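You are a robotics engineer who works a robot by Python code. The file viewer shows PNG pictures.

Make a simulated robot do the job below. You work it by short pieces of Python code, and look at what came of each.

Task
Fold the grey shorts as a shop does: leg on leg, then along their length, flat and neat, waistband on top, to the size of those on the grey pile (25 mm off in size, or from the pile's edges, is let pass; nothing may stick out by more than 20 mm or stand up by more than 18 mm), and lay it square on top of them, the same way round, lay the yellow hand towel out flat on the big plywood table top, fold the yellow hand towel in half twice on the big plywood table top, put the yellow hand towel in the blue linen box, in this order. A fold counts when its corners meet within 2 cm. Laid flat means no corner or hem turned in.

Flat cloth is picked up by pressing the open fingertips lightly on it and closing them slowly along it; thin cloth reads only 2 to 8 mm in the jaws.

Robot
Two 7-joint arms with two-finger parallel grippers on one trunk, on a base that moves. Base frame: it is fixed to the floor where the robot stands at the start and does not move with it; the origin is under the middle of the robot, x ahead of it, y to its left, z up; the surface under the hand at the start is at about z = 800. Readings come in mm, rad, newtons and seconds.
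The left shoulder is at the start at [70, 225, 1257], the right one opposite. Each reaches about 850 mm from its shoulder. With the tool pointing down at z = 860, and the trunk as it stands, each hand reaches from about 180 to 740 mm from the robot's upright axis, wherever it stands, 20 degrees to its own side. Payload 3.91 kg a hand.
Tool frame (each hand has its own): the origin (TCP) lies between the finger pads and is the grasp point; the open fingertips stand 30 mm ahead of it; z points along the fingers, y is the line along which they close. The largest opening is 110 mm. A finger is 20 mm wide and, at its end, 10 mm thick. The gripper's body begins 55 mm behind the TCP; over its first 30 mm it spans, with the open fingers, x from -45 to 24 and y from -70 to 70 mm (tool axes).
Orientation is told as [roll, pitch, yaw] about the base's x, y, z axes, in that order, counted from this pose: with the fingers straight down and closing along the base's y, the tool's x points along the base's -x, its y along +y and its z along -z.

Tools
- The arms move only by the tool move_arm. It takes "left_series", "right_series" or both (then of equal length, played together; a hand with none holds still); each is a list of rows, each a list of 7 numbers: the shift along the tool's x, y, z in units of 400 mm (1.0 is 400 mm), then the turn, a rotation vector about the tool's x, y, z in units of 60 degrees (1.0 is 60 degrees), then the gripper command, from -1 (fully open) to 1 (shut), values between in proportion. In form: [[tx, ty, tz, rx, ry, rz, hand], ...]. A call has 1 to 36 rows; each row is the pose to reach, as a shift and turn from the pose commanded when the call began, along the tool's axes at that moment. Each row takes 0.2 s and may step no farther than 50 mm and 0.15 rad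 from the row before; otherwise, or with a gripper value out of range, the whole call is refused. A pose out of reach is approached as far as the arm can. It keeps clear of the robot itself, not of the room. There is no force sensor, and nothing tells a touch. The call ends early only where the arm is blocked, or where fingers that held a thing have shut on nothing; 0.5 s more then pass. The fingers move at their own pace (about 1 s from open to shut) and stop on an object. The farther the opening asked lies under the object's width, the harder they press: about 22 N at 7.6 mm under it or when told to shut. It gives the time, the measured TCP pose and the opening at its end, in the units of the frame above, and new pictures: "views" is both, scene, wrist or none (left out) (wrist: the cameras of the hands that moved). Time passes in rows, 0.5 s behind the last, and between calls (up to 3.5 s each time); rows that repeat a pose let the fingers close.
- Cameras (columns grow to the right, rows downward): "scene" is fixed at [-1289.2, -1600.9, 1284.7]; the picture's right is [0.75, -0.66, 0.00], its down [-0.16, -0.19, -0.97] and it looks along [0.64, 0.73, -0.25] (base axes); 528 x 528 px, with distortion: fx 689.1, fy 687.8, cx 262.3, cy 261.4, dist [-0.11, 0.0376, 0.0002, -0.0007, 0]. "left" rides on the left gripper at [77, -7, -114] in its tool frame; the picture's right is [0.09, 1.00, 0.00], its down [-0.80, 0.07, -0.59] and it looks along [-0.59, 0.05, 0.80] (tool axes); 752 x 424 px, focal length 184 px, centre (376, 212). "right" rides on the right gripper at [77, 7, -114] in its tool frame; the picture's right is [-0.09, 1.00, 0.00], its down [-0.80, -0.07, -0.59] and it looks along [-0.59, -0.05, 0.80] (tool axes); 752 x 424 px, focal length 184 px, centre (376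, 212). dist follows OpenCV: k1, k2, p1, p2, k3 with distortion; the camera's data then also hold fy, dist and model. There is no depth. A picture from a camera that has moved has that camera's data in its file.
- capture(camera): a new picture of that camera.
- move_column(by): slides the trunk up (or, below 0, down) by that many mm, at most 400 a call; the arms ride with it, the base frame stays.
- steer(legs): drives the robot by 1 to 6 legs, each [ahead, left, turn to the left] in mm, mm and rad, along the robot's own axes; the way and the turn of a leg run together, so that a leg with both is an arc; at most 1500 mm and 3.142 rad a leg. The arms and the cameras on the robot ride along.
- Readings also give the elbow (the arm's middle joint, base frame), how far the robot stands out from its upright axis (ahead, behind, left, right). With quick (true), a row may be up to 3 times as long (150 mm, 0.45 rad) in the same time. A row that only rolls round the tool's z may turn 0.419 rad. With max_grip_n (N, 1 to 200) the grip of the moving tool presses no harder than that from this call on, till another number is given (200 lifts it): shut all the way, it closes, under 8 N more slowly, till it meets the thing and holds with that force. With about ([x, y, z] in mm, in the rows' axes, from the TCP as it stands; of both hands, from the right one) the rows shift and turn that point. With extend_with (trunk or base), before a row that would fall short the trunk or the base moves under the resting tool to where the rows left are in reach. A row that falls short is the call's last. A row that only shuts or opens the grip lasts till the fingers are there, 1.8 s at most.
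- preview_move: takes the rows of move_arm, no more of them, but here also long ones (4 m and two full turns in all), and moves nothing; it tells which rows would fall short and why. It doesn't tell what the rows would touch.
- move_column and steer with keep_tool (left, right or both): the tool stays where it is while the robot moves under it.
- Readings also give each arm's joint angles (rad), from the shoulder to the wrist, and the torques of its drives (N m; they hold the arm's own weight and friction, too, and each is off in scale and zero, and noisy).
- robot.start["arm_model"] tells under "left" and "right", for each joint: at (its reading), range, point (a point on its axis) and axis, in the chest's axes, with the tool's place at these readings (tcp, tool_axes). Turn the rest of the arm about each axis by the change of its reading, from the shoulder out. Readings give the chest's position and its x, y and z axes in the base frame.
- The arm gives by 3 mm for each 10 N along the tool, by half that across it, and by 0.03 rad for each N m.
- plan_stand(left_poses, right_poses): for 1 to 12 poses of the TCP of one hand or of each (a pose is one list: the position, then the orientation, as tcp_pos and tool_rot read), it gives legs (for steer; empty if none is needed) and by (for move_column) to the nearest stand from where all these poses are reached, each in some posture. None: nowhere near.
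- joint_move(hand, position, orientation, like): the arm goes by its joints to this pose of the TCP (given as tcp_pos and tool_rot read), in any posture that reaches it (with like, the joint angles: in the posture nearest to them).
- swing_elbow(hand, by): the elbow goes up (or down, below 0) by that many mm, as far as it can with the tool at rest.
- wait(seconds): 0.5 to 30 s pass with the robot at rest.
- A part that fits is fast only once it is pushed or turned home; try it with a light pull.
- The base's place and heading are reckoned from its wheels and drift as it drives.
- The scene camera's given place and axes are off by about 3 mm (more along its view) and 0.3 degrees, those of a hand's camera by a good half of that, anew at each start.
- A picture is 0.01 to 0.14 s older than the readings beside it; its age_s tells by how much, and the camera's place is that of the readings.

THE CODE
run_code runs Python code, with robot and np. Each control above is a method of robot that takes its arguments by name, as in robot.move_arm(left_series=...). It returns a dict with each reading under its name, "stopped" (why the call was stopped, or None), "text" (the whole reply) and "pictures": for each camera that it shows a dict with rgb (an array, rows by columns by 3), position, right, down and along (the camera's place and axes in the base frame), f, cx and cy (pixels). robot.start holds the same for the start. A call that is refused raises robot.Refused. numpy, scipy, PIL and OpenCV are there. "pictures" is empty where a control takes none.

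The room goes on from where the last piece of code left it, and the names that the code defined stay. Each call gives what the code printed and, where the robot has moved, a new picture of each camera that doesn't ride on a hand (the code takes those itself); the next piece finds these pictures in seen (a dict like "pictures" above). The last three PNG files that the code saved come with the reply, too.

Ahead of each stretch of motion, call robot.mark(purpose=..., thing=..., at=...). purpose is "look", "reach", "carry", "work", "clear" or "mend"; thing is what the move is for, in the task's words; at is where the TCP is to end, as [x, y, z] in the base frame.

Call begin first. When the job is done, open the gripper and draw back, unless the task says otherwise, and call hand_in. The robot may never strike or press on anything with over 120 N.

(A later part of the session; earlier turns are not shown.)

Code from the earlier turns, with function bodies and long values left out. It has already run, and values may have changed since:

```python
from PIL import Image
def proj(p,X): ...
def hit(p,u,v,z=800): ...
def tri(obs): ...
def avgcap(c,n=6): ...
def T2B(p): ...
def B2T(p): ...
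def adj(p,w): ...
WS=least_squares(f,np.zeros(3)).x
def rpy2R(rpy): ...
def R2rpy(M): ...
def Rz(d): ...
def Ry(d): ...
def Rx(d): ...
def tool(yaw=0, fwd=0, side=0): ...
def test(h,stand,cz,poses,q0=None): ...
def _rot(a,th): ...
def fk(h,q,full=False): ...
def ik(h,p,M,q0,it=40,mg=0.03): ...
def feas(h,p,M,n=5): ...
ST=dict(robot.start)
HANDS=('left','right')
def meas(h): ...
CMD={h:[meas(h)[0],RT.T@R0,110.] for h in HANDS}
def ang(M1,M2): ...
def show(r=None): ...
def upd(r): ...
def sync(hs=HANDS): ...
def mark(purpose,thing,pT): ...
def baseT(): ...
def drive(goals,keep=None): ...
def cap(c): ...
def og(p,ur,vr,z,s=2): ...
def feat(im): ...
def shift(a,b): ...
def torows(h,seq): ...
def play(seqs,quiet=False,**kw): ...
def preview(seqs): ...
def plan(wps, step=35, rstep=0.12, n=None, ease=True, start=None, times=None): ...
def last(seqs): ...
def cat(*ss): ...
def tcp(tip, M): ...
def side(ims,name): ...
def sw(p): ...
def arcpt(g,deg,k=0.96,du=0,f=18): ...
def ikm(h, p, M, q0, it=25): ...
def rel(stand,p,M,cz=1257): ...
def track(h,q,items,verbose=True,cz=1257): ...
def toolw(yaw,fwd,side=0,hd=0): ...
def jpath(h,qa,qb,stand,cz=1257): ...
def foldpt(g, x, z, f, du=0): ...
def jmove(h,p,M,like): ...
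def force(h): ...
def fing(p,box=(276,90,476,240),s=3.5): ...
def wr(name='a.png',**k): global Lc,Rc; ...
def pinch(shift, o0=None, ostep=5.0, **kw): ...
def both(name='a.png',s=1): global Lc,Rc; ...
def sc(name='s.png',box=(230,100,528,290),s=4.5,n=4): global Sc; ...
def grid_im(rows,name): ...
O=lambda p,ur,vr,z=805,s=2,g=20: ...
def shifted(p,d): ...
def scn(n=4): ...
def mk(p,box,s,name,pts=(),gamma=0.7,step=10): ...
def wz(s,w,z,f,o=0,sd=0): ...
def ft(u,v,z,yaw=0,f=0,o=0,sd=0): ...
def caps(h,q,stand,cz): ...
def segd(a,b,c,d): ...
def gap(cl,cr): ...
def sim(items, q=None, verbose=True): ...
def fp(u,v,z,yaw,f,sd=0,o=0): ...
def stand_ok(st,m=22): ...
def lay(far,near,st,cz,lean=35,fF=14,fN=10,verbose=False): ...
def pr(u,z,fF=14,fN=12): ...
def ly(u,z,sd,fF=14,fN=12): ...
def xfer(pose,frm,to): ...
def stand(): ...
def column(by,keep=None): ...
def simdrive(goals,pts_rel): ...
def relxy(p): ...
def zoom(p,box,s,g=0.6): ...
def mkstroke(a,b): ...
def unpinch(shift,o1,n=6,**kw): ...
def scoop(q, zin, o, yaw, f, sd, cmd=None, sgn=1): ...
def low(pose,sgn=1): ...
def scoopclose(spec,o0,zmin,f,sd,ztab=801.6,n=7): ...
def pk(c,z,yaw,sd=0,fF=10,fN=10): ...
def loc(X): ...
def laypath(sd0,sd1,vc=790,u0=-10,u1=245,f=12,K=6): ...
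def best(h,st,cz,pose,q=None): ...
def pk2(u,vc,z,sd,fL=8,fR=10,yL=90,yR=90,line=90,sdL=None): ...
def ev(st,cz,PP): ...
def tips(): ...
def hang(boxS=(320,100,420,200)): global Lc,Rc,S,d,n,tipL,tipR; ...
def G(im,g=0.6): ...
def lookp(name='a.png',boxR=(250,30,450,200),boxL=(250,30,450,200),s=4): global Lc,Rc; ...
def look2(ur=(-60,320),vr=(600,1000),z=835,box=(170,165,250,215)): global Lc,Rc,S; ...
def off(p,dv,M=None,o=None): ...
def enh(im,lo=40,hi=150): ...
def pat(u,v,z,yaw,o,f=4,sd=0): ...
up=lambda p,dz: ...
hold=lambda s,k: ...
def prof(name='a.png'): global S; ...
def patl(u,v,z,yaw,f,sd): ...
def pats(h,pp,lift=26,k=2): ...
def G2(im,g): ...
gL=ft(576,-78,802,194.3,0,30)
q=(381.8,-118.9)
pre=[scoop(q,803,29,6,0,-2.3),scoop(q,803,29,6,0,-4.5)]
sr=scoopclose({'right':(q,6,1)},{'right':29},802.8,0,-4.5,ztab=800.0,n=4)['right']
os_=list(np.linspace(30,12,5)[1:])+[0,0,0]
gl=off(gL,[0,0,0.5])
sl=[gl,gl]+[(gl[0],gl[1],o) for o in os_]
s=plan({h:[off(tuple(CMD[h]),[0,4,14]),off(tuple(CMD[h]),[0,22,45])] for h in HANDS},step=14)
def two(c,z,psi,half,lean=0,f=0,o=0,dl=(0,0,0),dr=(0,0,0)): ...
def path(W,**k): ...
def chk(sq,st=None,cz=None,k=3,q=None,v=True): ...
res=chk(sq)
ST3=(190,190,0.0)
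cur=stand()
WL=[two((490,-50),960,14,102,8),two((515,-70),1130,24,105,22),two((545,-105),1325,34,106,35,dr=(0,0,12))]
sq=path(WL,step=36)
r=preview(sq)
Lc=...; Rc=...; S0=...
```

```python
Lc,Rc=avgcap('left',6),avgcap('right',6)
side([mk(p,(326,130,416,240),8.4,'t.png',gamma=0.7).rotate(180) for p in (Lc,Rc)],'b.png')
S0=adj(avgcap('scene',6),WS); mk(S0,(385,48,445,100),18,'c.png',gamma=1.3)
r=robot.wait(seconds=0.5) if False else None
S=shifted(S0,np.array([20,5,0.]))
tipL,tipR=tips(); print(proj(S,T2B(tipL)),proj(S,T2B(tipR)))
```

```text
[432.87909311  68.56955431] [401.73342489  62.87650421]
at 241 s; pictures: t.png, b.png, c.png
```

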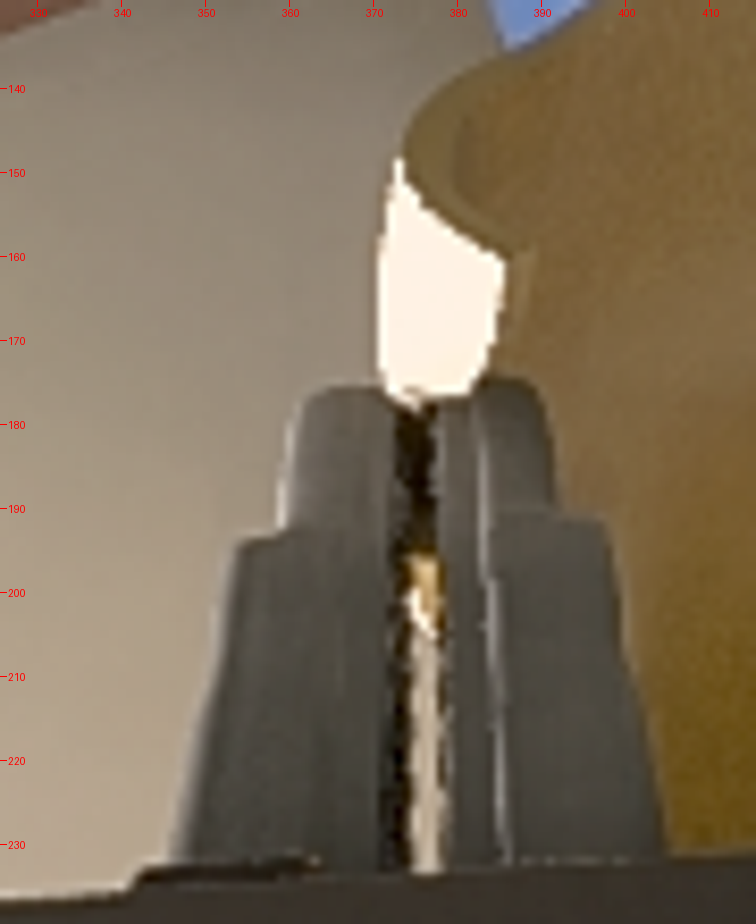

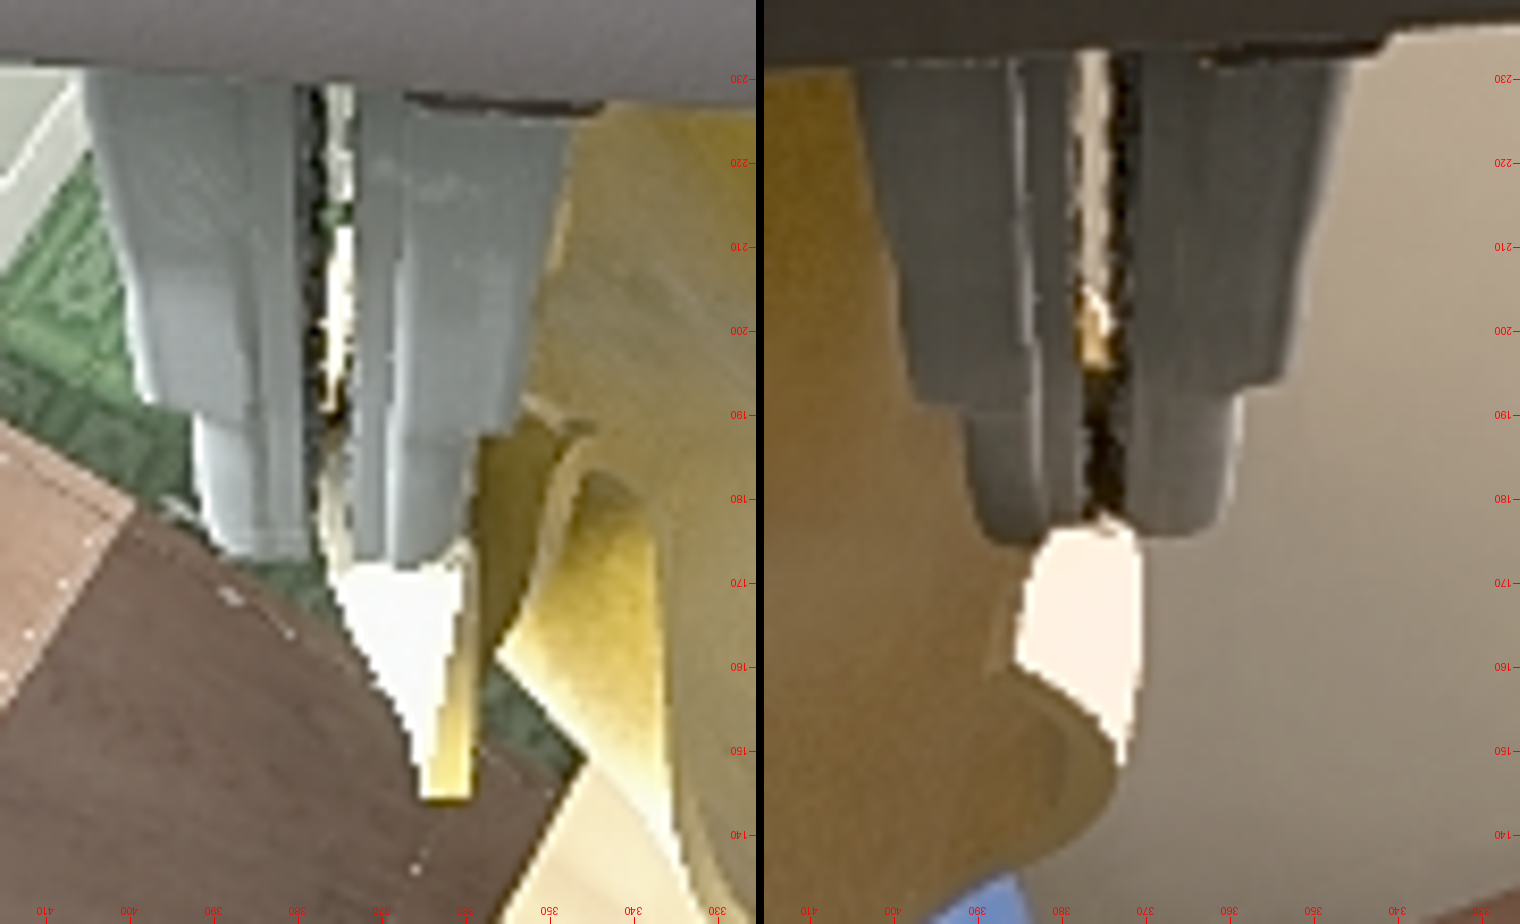

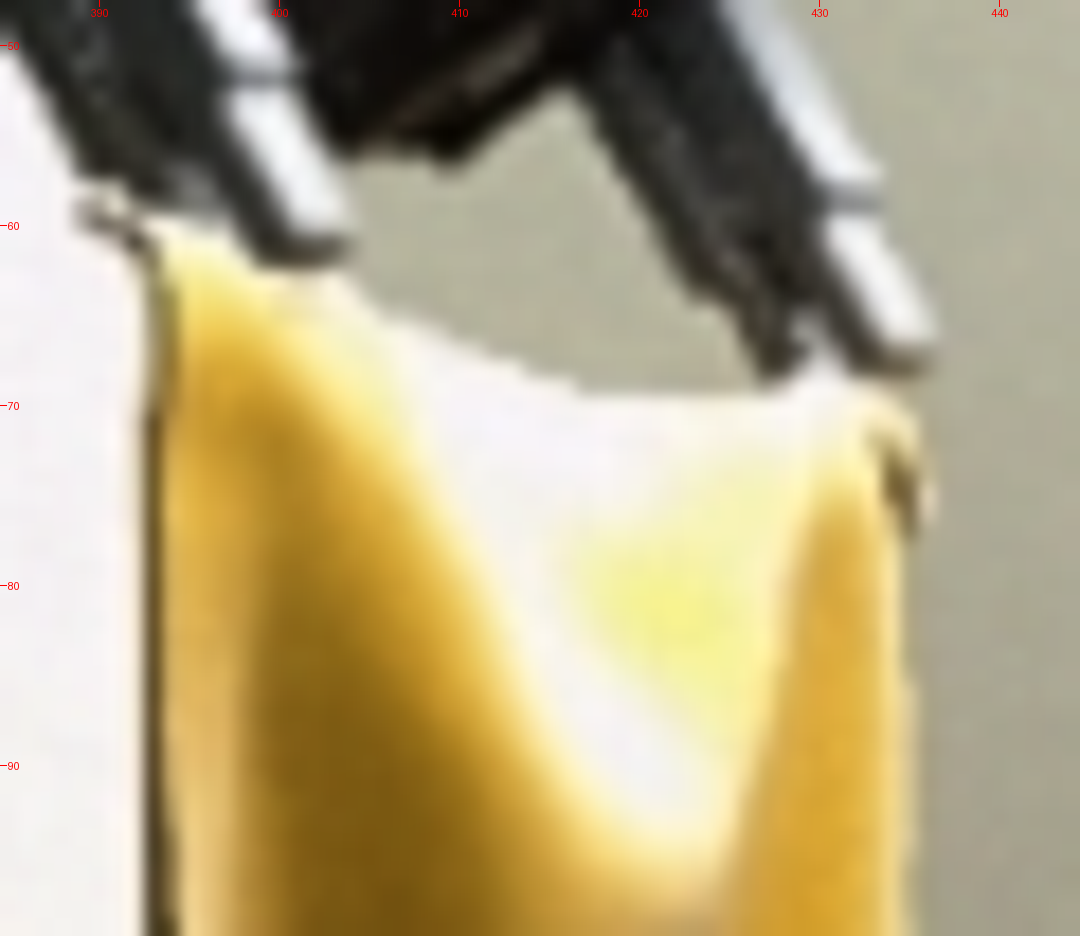

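```python
tipL,tipR=tips(); d=(tipL-tipR); d[2]=0; d/=np.linalg.norm(d); n=np.array([-d[1],d[0],0])
S=shifted(S0,np.array([20,5,0.]))
a=mk(Lc,(250,60,370,230),5,'t.png',gamma=1); b=mk(Rc,(350,60,490,240),5,'t.png',gamma=0.8); side([a,b],'b.png')
def rp(x,y,w=768): return (150+(768-x)/1.699,(510-y)/1.7)
obs={'bot far':[(Lc,*rp(552,362)),(S,437.5,193.5)],'bot near':[(Rc,*rp(1003-776,362)),(S,396.5,208.7)],'top near':[(Rc,386,161),(S,389,59)],'top far':[(Lc,362,144.5),(S,435.5,77)]}
for k,o in obs.items(): X,e=tri(o); print(k,loc(X),e)
```

```text
bot far [ 253.  -15. -410.] [array([ 1.4, -0.7]), array([-1.1,  0.1])]
bot near [ -42.  -28. -415.] [array([ 2.1, -1.3]), array([ 1.5, -0.3])]
top near [-31.  23.  12.] [array([ 3.6, -1.8]), array([ 0.7, -0.6])]
top far [240.   2. -37.] [array([-1. ,  0.4]), array([ 0.3, -0.1])]
at 241 s; pictures: t.png, b.png
```

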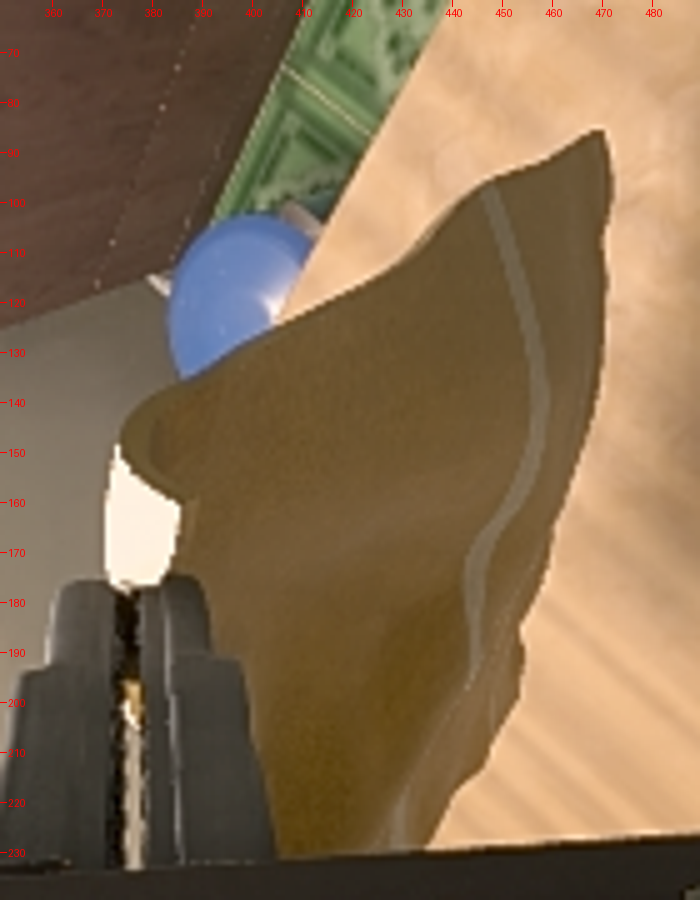

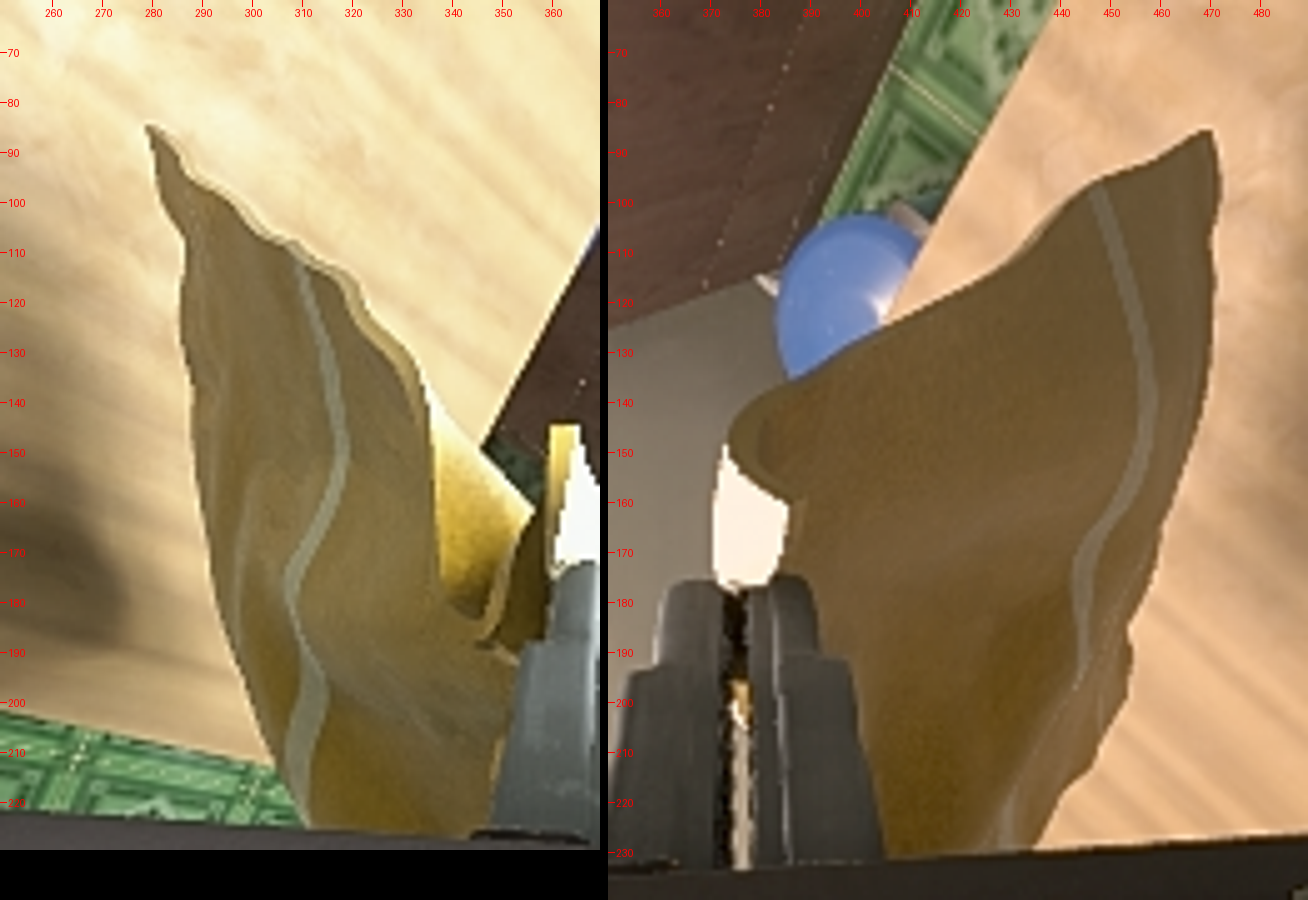

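```python
ST3=(160,190,0.0); VT=175
def lay1(hf=109,dr=(0,0,5)):
    return [two((800,VT),1290,82,hf,40,dr=dr),two((885,VT),1232,90,hf,42,dr=dr),two((852,VT),1216,90,hf,42,dr=dr),two((805,VT),1202,90,hf,40,dr=dr),two((722,VT),1130,90,hf,36,dr=dr),two((602,VT),1005,90,hf,34,dr=dr),two((503,VT),895,90,hf,34),two((455,VT),838,90,hf,36),two((425,VT),811,90,hf,38)]
cur=stand()
print(sim([(ST3,1332,w) for w in [{h:xfer(tuple(CMD[h]),cur,ST3) for h in HANDS}]+lay1()])[:3])
simdrive([ST3],[relxy(tipL),relxy(tipR)])
```

```text
l [ 2.7  0.8 -2.1  2.  -1.2  0.3  1.2] 0.22 r [ 2.7  0.3 -2.   1.9 -1.2  0.4  1.6] 0.24 gap 105 wall 314
   l [ 2.3  0.4 -2.   1.5 -1.   0.1  1. ] 0.42 r [ 2.4  0.4 -2.1  1.6 -1.1  0.1  1.4] 0.32 gap 112 wall 398
   l [ 2.1  0.3 -2.   1.2 -1.  -0.1  1. ] 0.42 r [ 2.1  0.4 -2.   1.3 -1.  -0.1  0.9] 0.43 gap 118 wall 436
   l [ 2.1  0.4 -2.   1.4 -1.  -0.1  1.1] 0.42 r [ 2.1  0.4 -2.   1.5 -1.  -0.1  1. ] 0.43 gap 118 wall 416
   l [ 2.2  0.4 -2.1  1.6 -1.1 -0.1  1.2] 0.41 r [ 2.2  0.5 -2.   1.7 -1.1 -0.1  1.2] 0.4 gap 118 wall 403
   l [ 2.1  0.5 -2.1  1.9 -1.1 -0.2  1.4] 0.4 r [ 2.1  0.6 -2.1  2.  -1.1 -0.2  1.3] 0.39 gap 118 wall 385
   l [ 1.9  0.4 -2.2  2.2 -1.1 -0.6  1.7] 0.3 r [ 1.9  0.6 -2.1  2.3 -1.1 -0.6  1.6] 0.26 gap 111 wall 394
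   l [ 1.4  0.3 -2.2  2.2 -1.2 -1.1  1.9] 0.22 r [ 1.3  0.6 -2.1  2.2 -1.1 -1.2  1.5] 0.28 gap 97 wall 432
   l [ 1.1  0.4 -2.2  2.1 -1.1 -1.4  1.7] 0.33 r [ 1.3  0.4 -2.4  2.1 -0.8 -1.3  1.6] 0.17 gap 104 wall 415
   l [ 1.   0.3 -2.3  2.  -1.  -1.5  1.7] 0.24 r [ 1.1  0.3 -2.4  2.  -1.1 -1.4  1.9] 0.14 gap 84 wall 429
(np.float64(0.14), 84, 314)
[187. 243.] -46 True [[657.0, 1.0], [496.0, -137.0]]
[181. 237.] -40 True [[675.0, 51.0], [531.0, -105.0]]
[175. 230.] -33 True [[687.0, 102.0], [562.0, -69.0]]
[170. 223.] -26 True [[694.0, 155.0], [589.0, -30.0]]
[166. 215.] -20 True [[694.0, 208.0], [611.0, 12.0]]
[163. 207.] -13 True [[689.0, 260.0], [629.0, 57.0]]
[161. 199.] -7 True [[677.0, 312.0], [641.0, 103.0]]
[160. 190.] 0 True [[659.0, 361.0], [647.0, 150.0]]
at 241 s; pictures: none, as the robot has not moved
```

```python
mark('carry','yellow hand towel',lay1()[-1]['right'][0])
drive([ST3])
Lc,Rc=avgcap('left',2),avgcap('right',2)
side([mk(p,(326,130,416,240),6,'t.png',gamma=0.7).rotate(180) for p in (Lc,Rc)],'b.png')
side([O(Lc,(280,1080),(-100,600),z=801,s=1,g=50),O(Rc,(280,1080),(-100,600),z=801,s=1,g=50)],'a.png')
W=lay1()
sq1=path(W[:2],step=34); sq2=path(W[2:],step=24,start=last(sq1)); print(len(sq1['left']),len(sq2['left'])); r=preview(cat(sq1,sq2))
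```

```text
[[-5.014629396945852, -69.53338019807829, 0.9205742720413043]]
t 244.0 stopped: None | base T [160.8 195.4] 0.1 chest z 1332.4
  left [ 643.7  364.3 1349.8] err [-0.3 -0.5 -0.2] [ 0.   0.3 -0.2] open 2.5 q [ 2.67  0.77 -2.    2.07 -1.31  0.27  1.22] elb [ 338.  615. 1532.]
  right [ 633.3  153.4 1361.9] err [-0.4 -0.  -0.3] [-0.2  0.  -0.2] open 2.8 q [ 2.69  0.32 -1.93  1.9  -1.28  0.39  1.6 ] elb [ 366. -108. 1591.]
11 32
preview: left hand would fall short: row 22 (row 22: joint 3, 5 at its end (1 is at the shoulder); short by 19.0 mm and 0.035 rad; another posture of the arm reaches the last pose; with extend_with the robot looks for a place from which the rows are in reach)
at 246 s; pictures: scene, t.png, b.png, a.png
```

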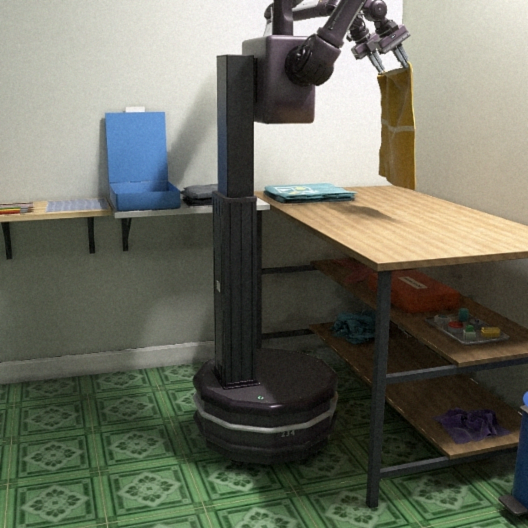

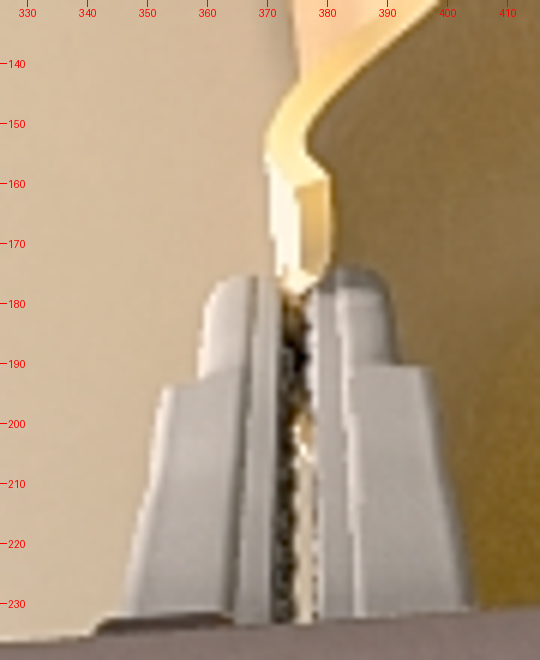

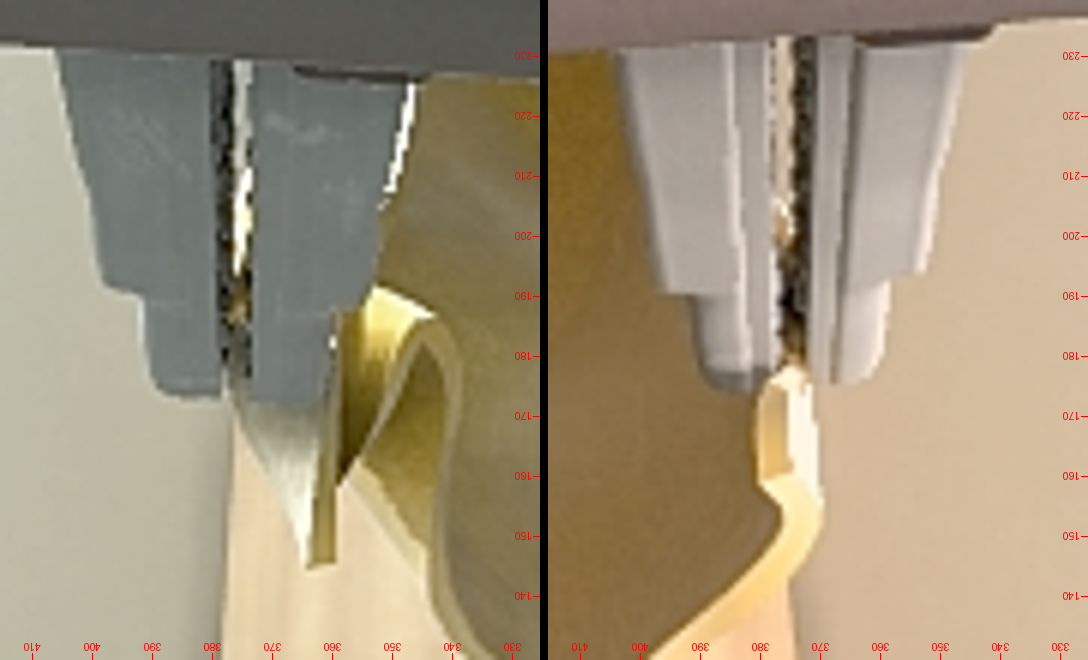

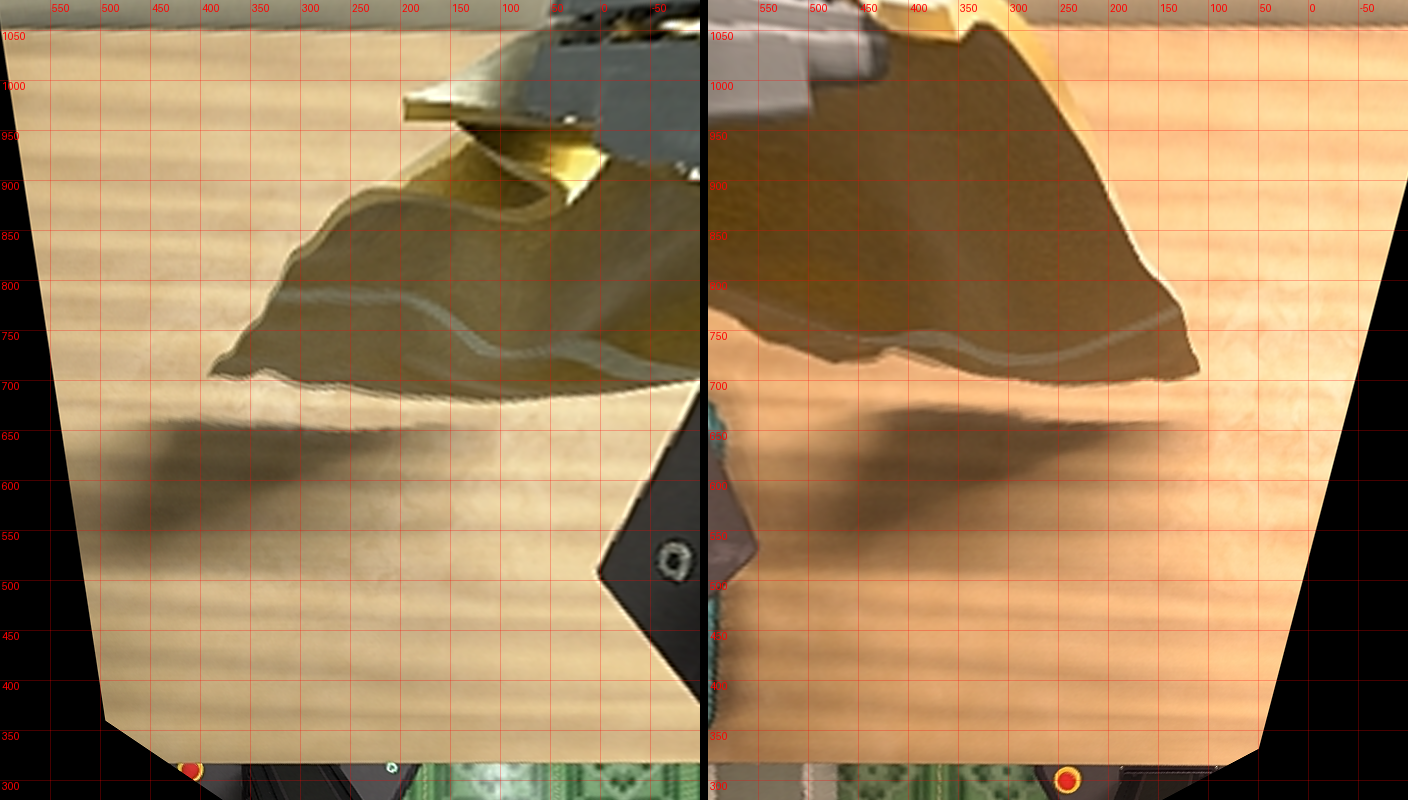

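```python
VT=195
def lay1(hf=109,dr=(0,0,5),du=30,le=33):
    return [two((800,VT+10),1290,89,hf,40,dr=dr),two((885+du,VT),1232,90,hf,44,dr=dr),two((852+du,VT),1216,90,hf,44,dr=dr),two((805+du,VT),1202,90,hf,42,dr=dr),two((722+du,VT),1130,90,hf,36,dr=dr),two((602+du,VT),1005,90,hf,32,dr=dr),two((503+du,VT),895,90,hf,31),two((455+du,VT),838,90,hf,le),two((425+du,VT),811,90,hf,le)]
W=lay1()
sq1=path(W[:2],step=34); sq2=path(W[2:],step=24,start=last(sq1)); 
ext=path([two((425+30-30,VT),822,90,109,33,o=20),two((440,VT),870,90,112,20,o=30)],start=last(sq2),step=20)
r=preview(cat(sq1,sq2,ext)); print(chk(cat(sq1,sq2,ext),k=5)[:3])
```

```text
preview: every row is in reach
   l [ 2.7  0.7 -2.1  2.  -1.2  0.3  1.2] 0.25 r [ 2.7  0.3 -2.   1.9 -1.2  0.4  1.5] 0.27 gap 104 wall 322
   l [ 2.4  0.5 -2.1  1.6 -1.1  0.1  1.1] 0.37 r [ 2.4  0.4 -2.1  1.6 -1.1  0.1  1.2] 0.36 gap 113 wall 387
   l [ 2.   0.3 -1.9  1.1 -1.  -0.1  0.9] 0.45 r [ 2.   0.3 -1.9  1.1 -1.  -0.1  0.9] 0.44 gap 118 wall 431
   l [ 2.1  0.4 -2.   1.5 -1.  -0.2  1.1] 0.42 r [ 2.1  0.4 -2.   1.5 -1.  -0.2  1.1] 0.42 gap 118 wall 393
   l [ 2.1  0.5 -2.1  1.8 -1.1 -0.2  1.2] 0.41 r [ 2.1  0.5 -2.1  1.8 -1.1 -0.2  1.3] 0.41 gap 118 wall 373
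   l [ 2.   0.6 -2.1  2.  -1.1 -0.4  1.4] 0.38 r [ 2.   0.5 -2.1  2.  -1.1 -0.4  1.4] 0.39 gap 118 wall 357
   l [ 1.7  0.6 -2.1  2.2 -1.1 -0.7  1.5] 0.35 r [ 1.7  0.5 -2.1  2.2 -1.1 -0.7  1.6] 0.35 gap 118 wall 354
   l [ 1.2  0.7 -2.   2.2 -1.  -1.1  1.3] 0.36 r [ 1.3  0.6 -2.   2.1 -1.1 -1.1  1.4] 0.37 gap 118 wall 333
   l [ 1.1  0.6 -2.3  2.1 -0.3 -1.3  0.8] 0.28 r [ 1.1  0.6 -2.3  2.1 -0.4 -1.3  1. ] 0.31 gap 118 wall 337
   l [ 1.1  0.5 -2.3  2.2 -0.6 -1.3  1.2] 0.26 r [ 1.1  0.5 -2.3  2.1 -0.7 -1.3  1.3] 0.31 gap 118 wall 359
   l [ 1.   0.7 -1.9  2.2 -1.3 -1.   1.5] 0.19 r [ 1.   0.6 -1.9  2.2 -1.3 -1.1  1.5] 0.14 gap 124 wall 333
(np.float64(0.14), 104, 322)
at 246 s; pictures: scene
```

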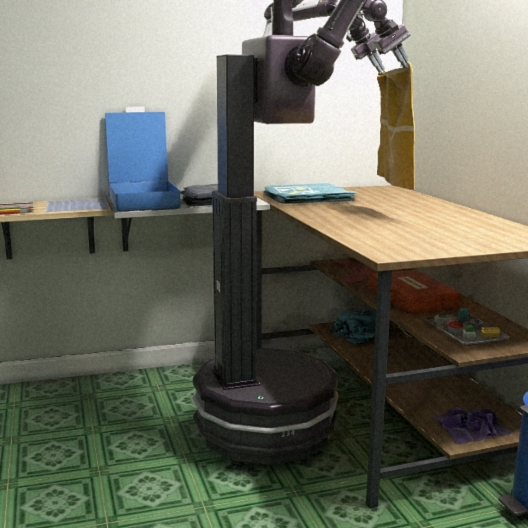

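```python
mark('work','yellow hand towel',W[-1]['right'][0])
play(sq1,quiet=True); play(sq2)
def lookT(ur=(380,940),vr=(0,400),z=803,s=1.8,g=20):
    global Lc,Rc,S
    Lc,Rc=avgcap('left',4),avgcap('right',4)
    side([G2(O(Lc,ur,vr,z=z,s=s,g=g),1.5),G2(O(Rc,ur,vr,z=z,s=s,g=g),1.3)],'a.png')
    S=shifted(adj(avgcap('scene',6),WS),np.array([20,5,0.])); mk(S,(305,185,485,240),8,'c.png',gamma=1.6)
lookT()
side([mk(p,(276,90,476,240),3.8,'t.png',gamma=1.2).rotate(180) for p in (Lc,Rc)],'t.png')
```

```text
t 257.5 stopped: None | base T [160.9 195.4] 0.1 chest z 1331.9
  left [436.4 304.8 836.4] err [-2.3  0.8  0.2] [-0.1  0.5 -0.2] open 2.4 q [ 1.25  0.3  -2.45  2.06 -0.81 -1.26  1.63] elb [ 499.  495. 1226.]
  right [438.5  86.7 835.9] err [-0.2  0.7 -0.3] [-0.2  0.3 -0.5] open 2.8 q [ 1.2   0.3  -2.38  2.04 -0.93 -1.27  1.7 ] elb [ 498. -108. 1214.]
at 257 s; pictures: scene, a.png, c.png, t.png
```

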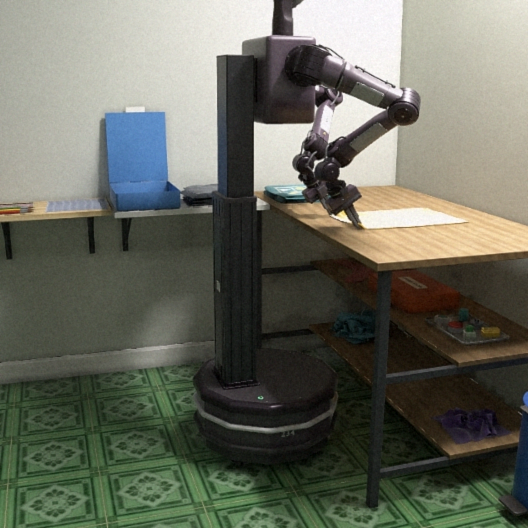

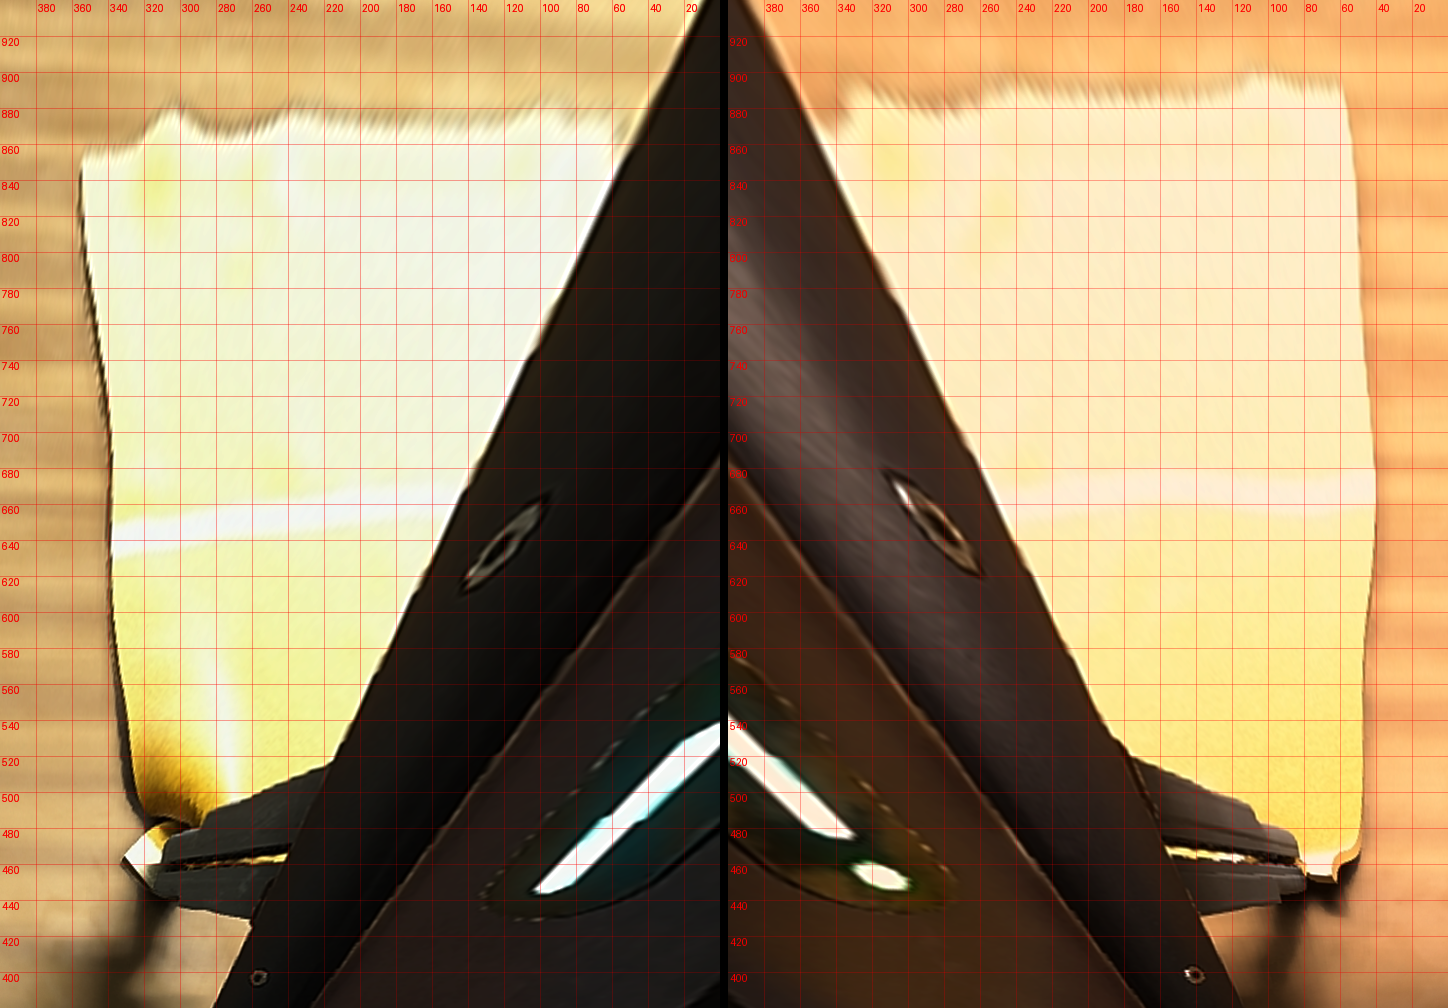

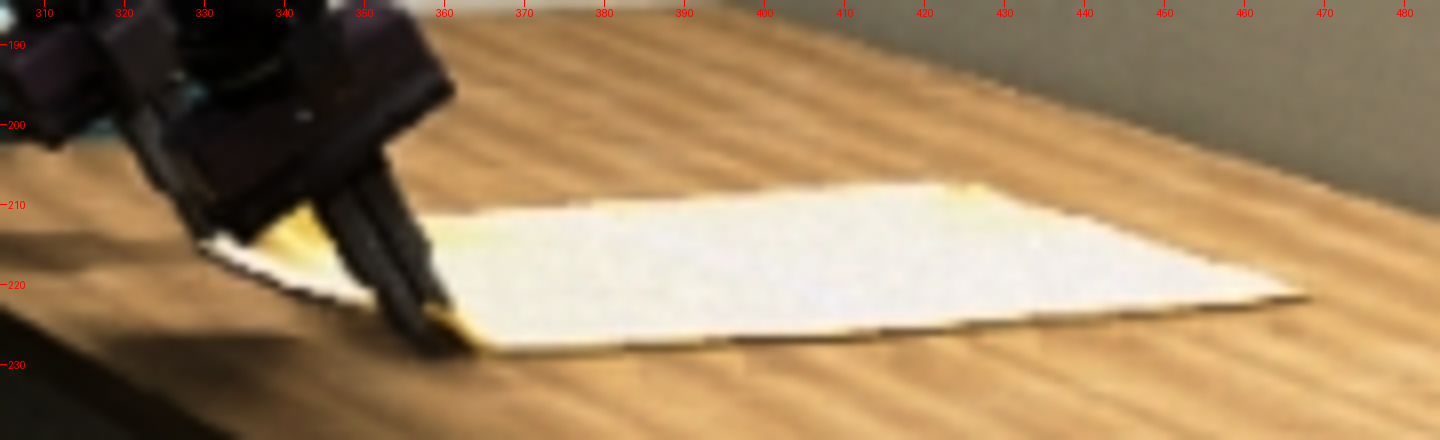

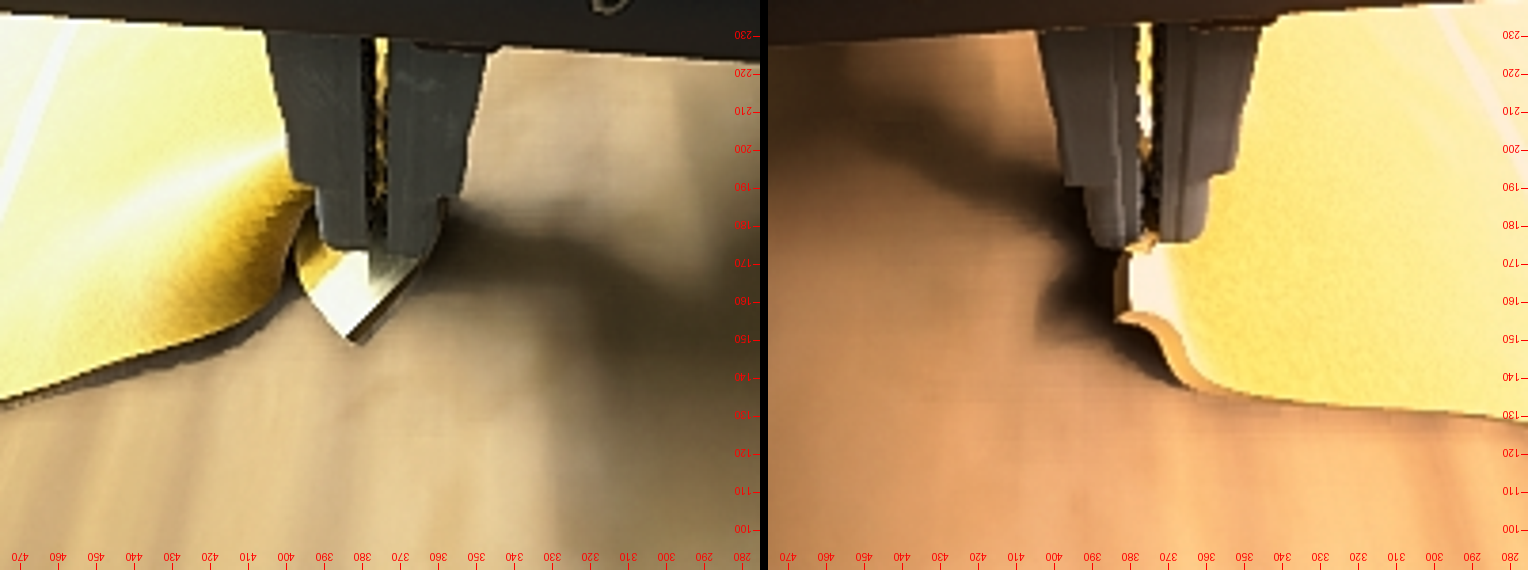

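```python
s1=unpinch({'left':CMD['left'][1][:,1],'right':-CMD['right'][1][:,1]},24,n=2); e=last(s1)
print(CMD['left'][1][:,1],CMD['right'][1][:,1])
endH=two((560,VT),930,90,135,8,o=44)
s2=plan({h:[off(e[h],[-14,0,3]),off(e[h],[-28,0,16]),off(e[h],[-12,0,55],two((0,0),0,90,1,24)[h][1],34),endH[h]] for h in HANDS},step=22,start=e)
sq=cat(s1,s2); r=preview(sq)
if 'every row' in r['text']:
    mark('clear','yellow hand towel',endH['right'][0]); play(sq); lookT()
    side([mk(p,(226,60,526,240),2.55,'t.png',gamma=1.5).rotate(180) for p in (Lc,Rc)],'t.png')
```

```text
[ 8.38670568e-01 -1.45716772e-16  5.44639035e-01] [-8.38670568e-01  1.45716772e-16 -5.44639035e-01]
preview: every row is in reach
t 261.3 stopped: None | base T [160.8 195.4] 0.1 chest z 1332.6
  left [554.4 329.9 959.8] err [-1.5 -0.1  0.1] [-0.1  0.3  0. ] open 42.4 q [ 1.47  0.72 -1.85  2.05 -1.25 -0.36  1.29] elb [ 465.  601. 1304.]
  right [555.3  60.  958.8] err [-0.5  0.  -0.9] [-0.1 -0.  -0.2] open 43.8 q [ 1.48  0.7  -1.87  2.05 -1.25 -0.36  1.32] elb [ 473. -211. 1306.]
at 261 s; pictures: scene, a.png, c.png, t.png
```

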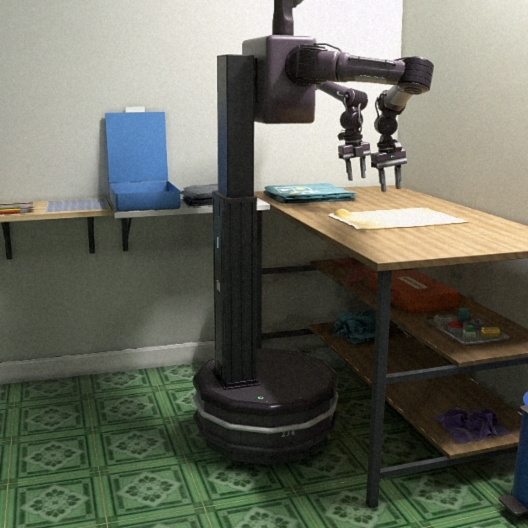

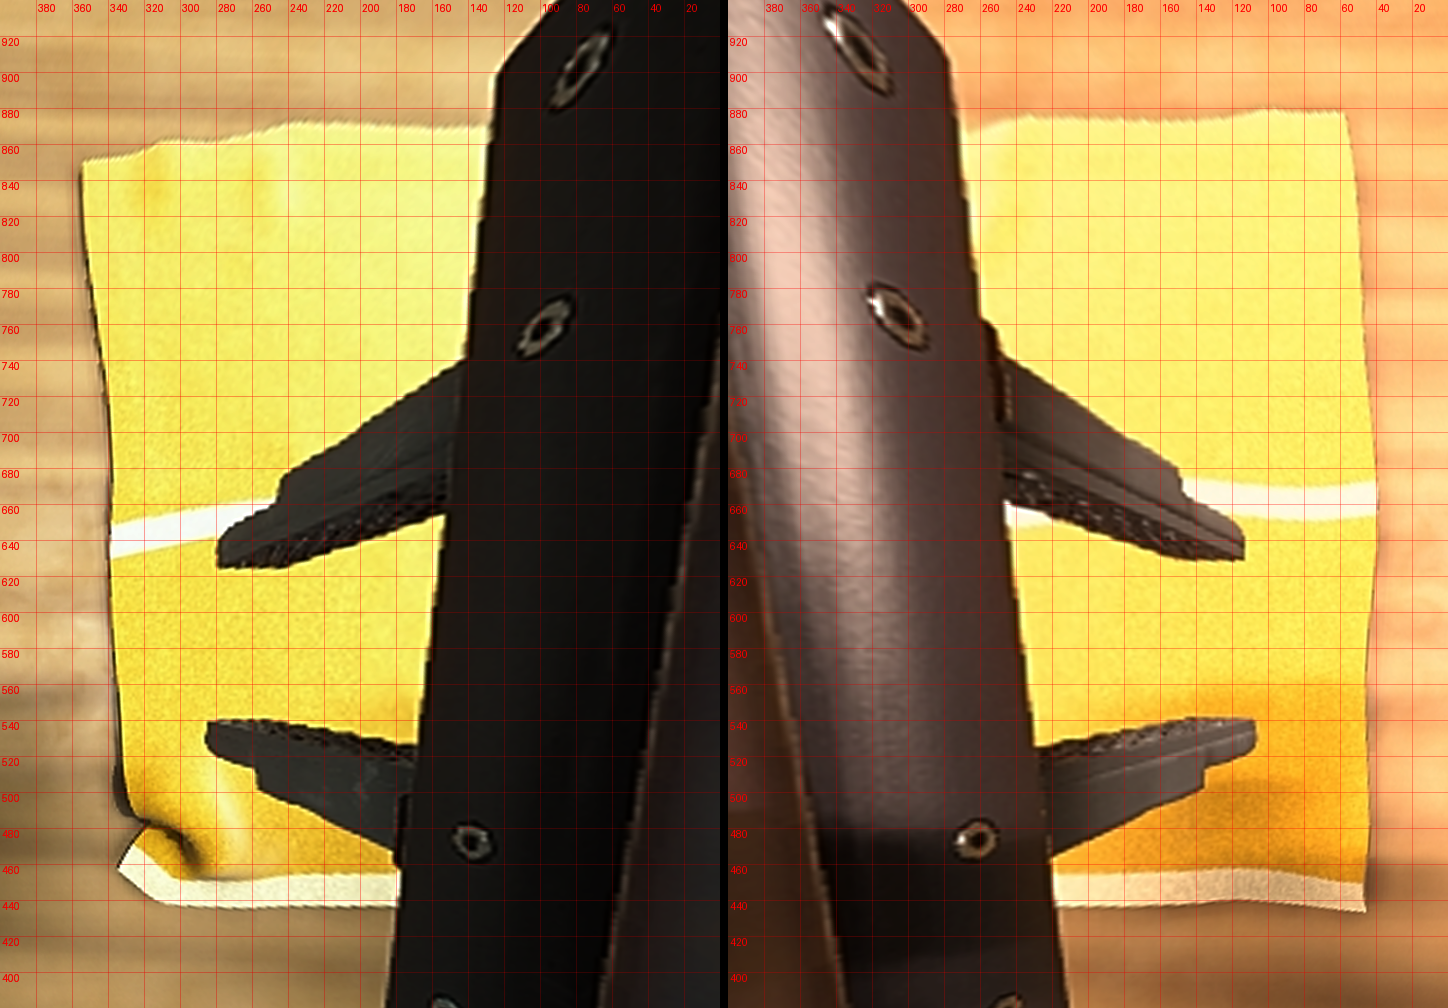

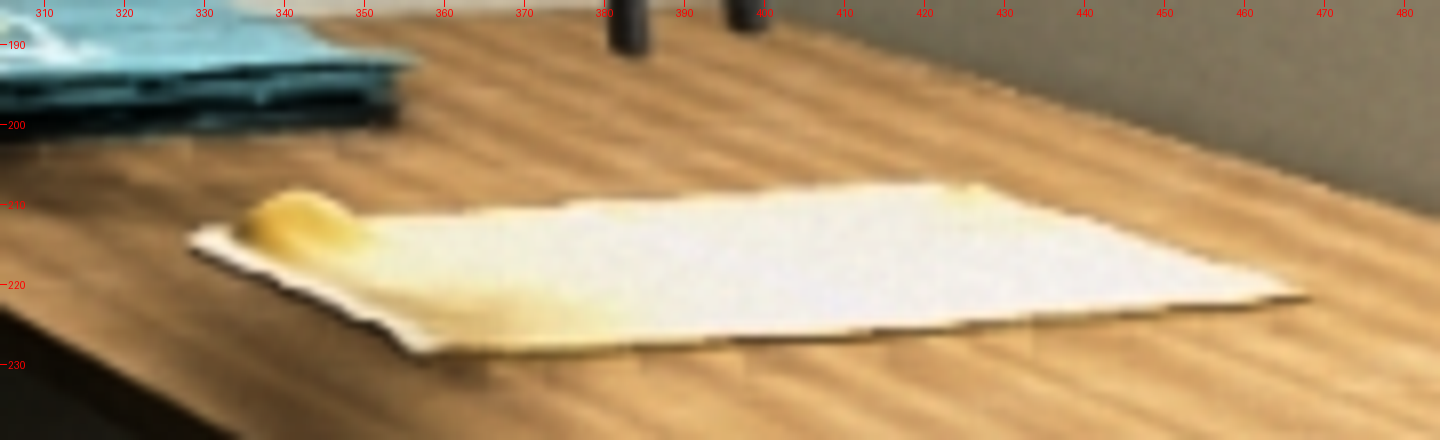

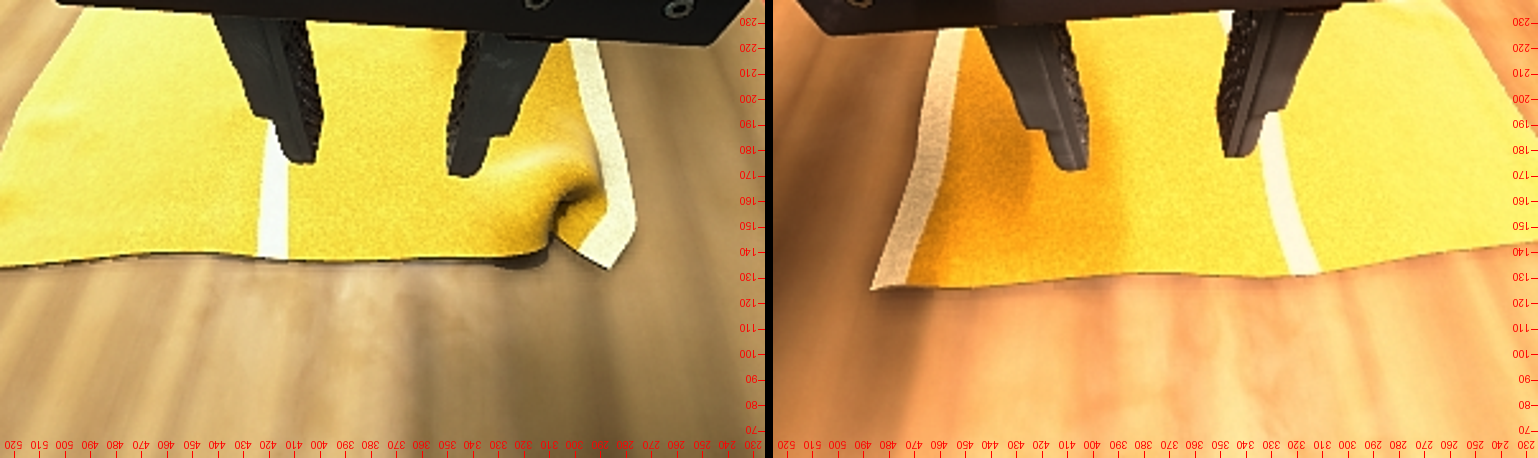

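```python
Lc=avgcap('left',10); L11=Lc; R11=Rc
G2(O(Lc,(410,550),(240,370),z=804,s=8,g=10),1.5).save('a.png')
mk(Lc,(265,122,355,200),12,'b.png',gamma=1.0).rotate(180).save('b.png')
S=shifted(adj(avgcap('scene',10),WS),np.array([20,5,0.])); mk(S,(322,202,362,226),30,'c.png',gamma=2.0,step=4)
print(B2T(Lc['position']))
```

```text
[ 533.00653499  406.58367363 1071.7       ]
at 261 s; pictures: a.png, b.png, c.png
```

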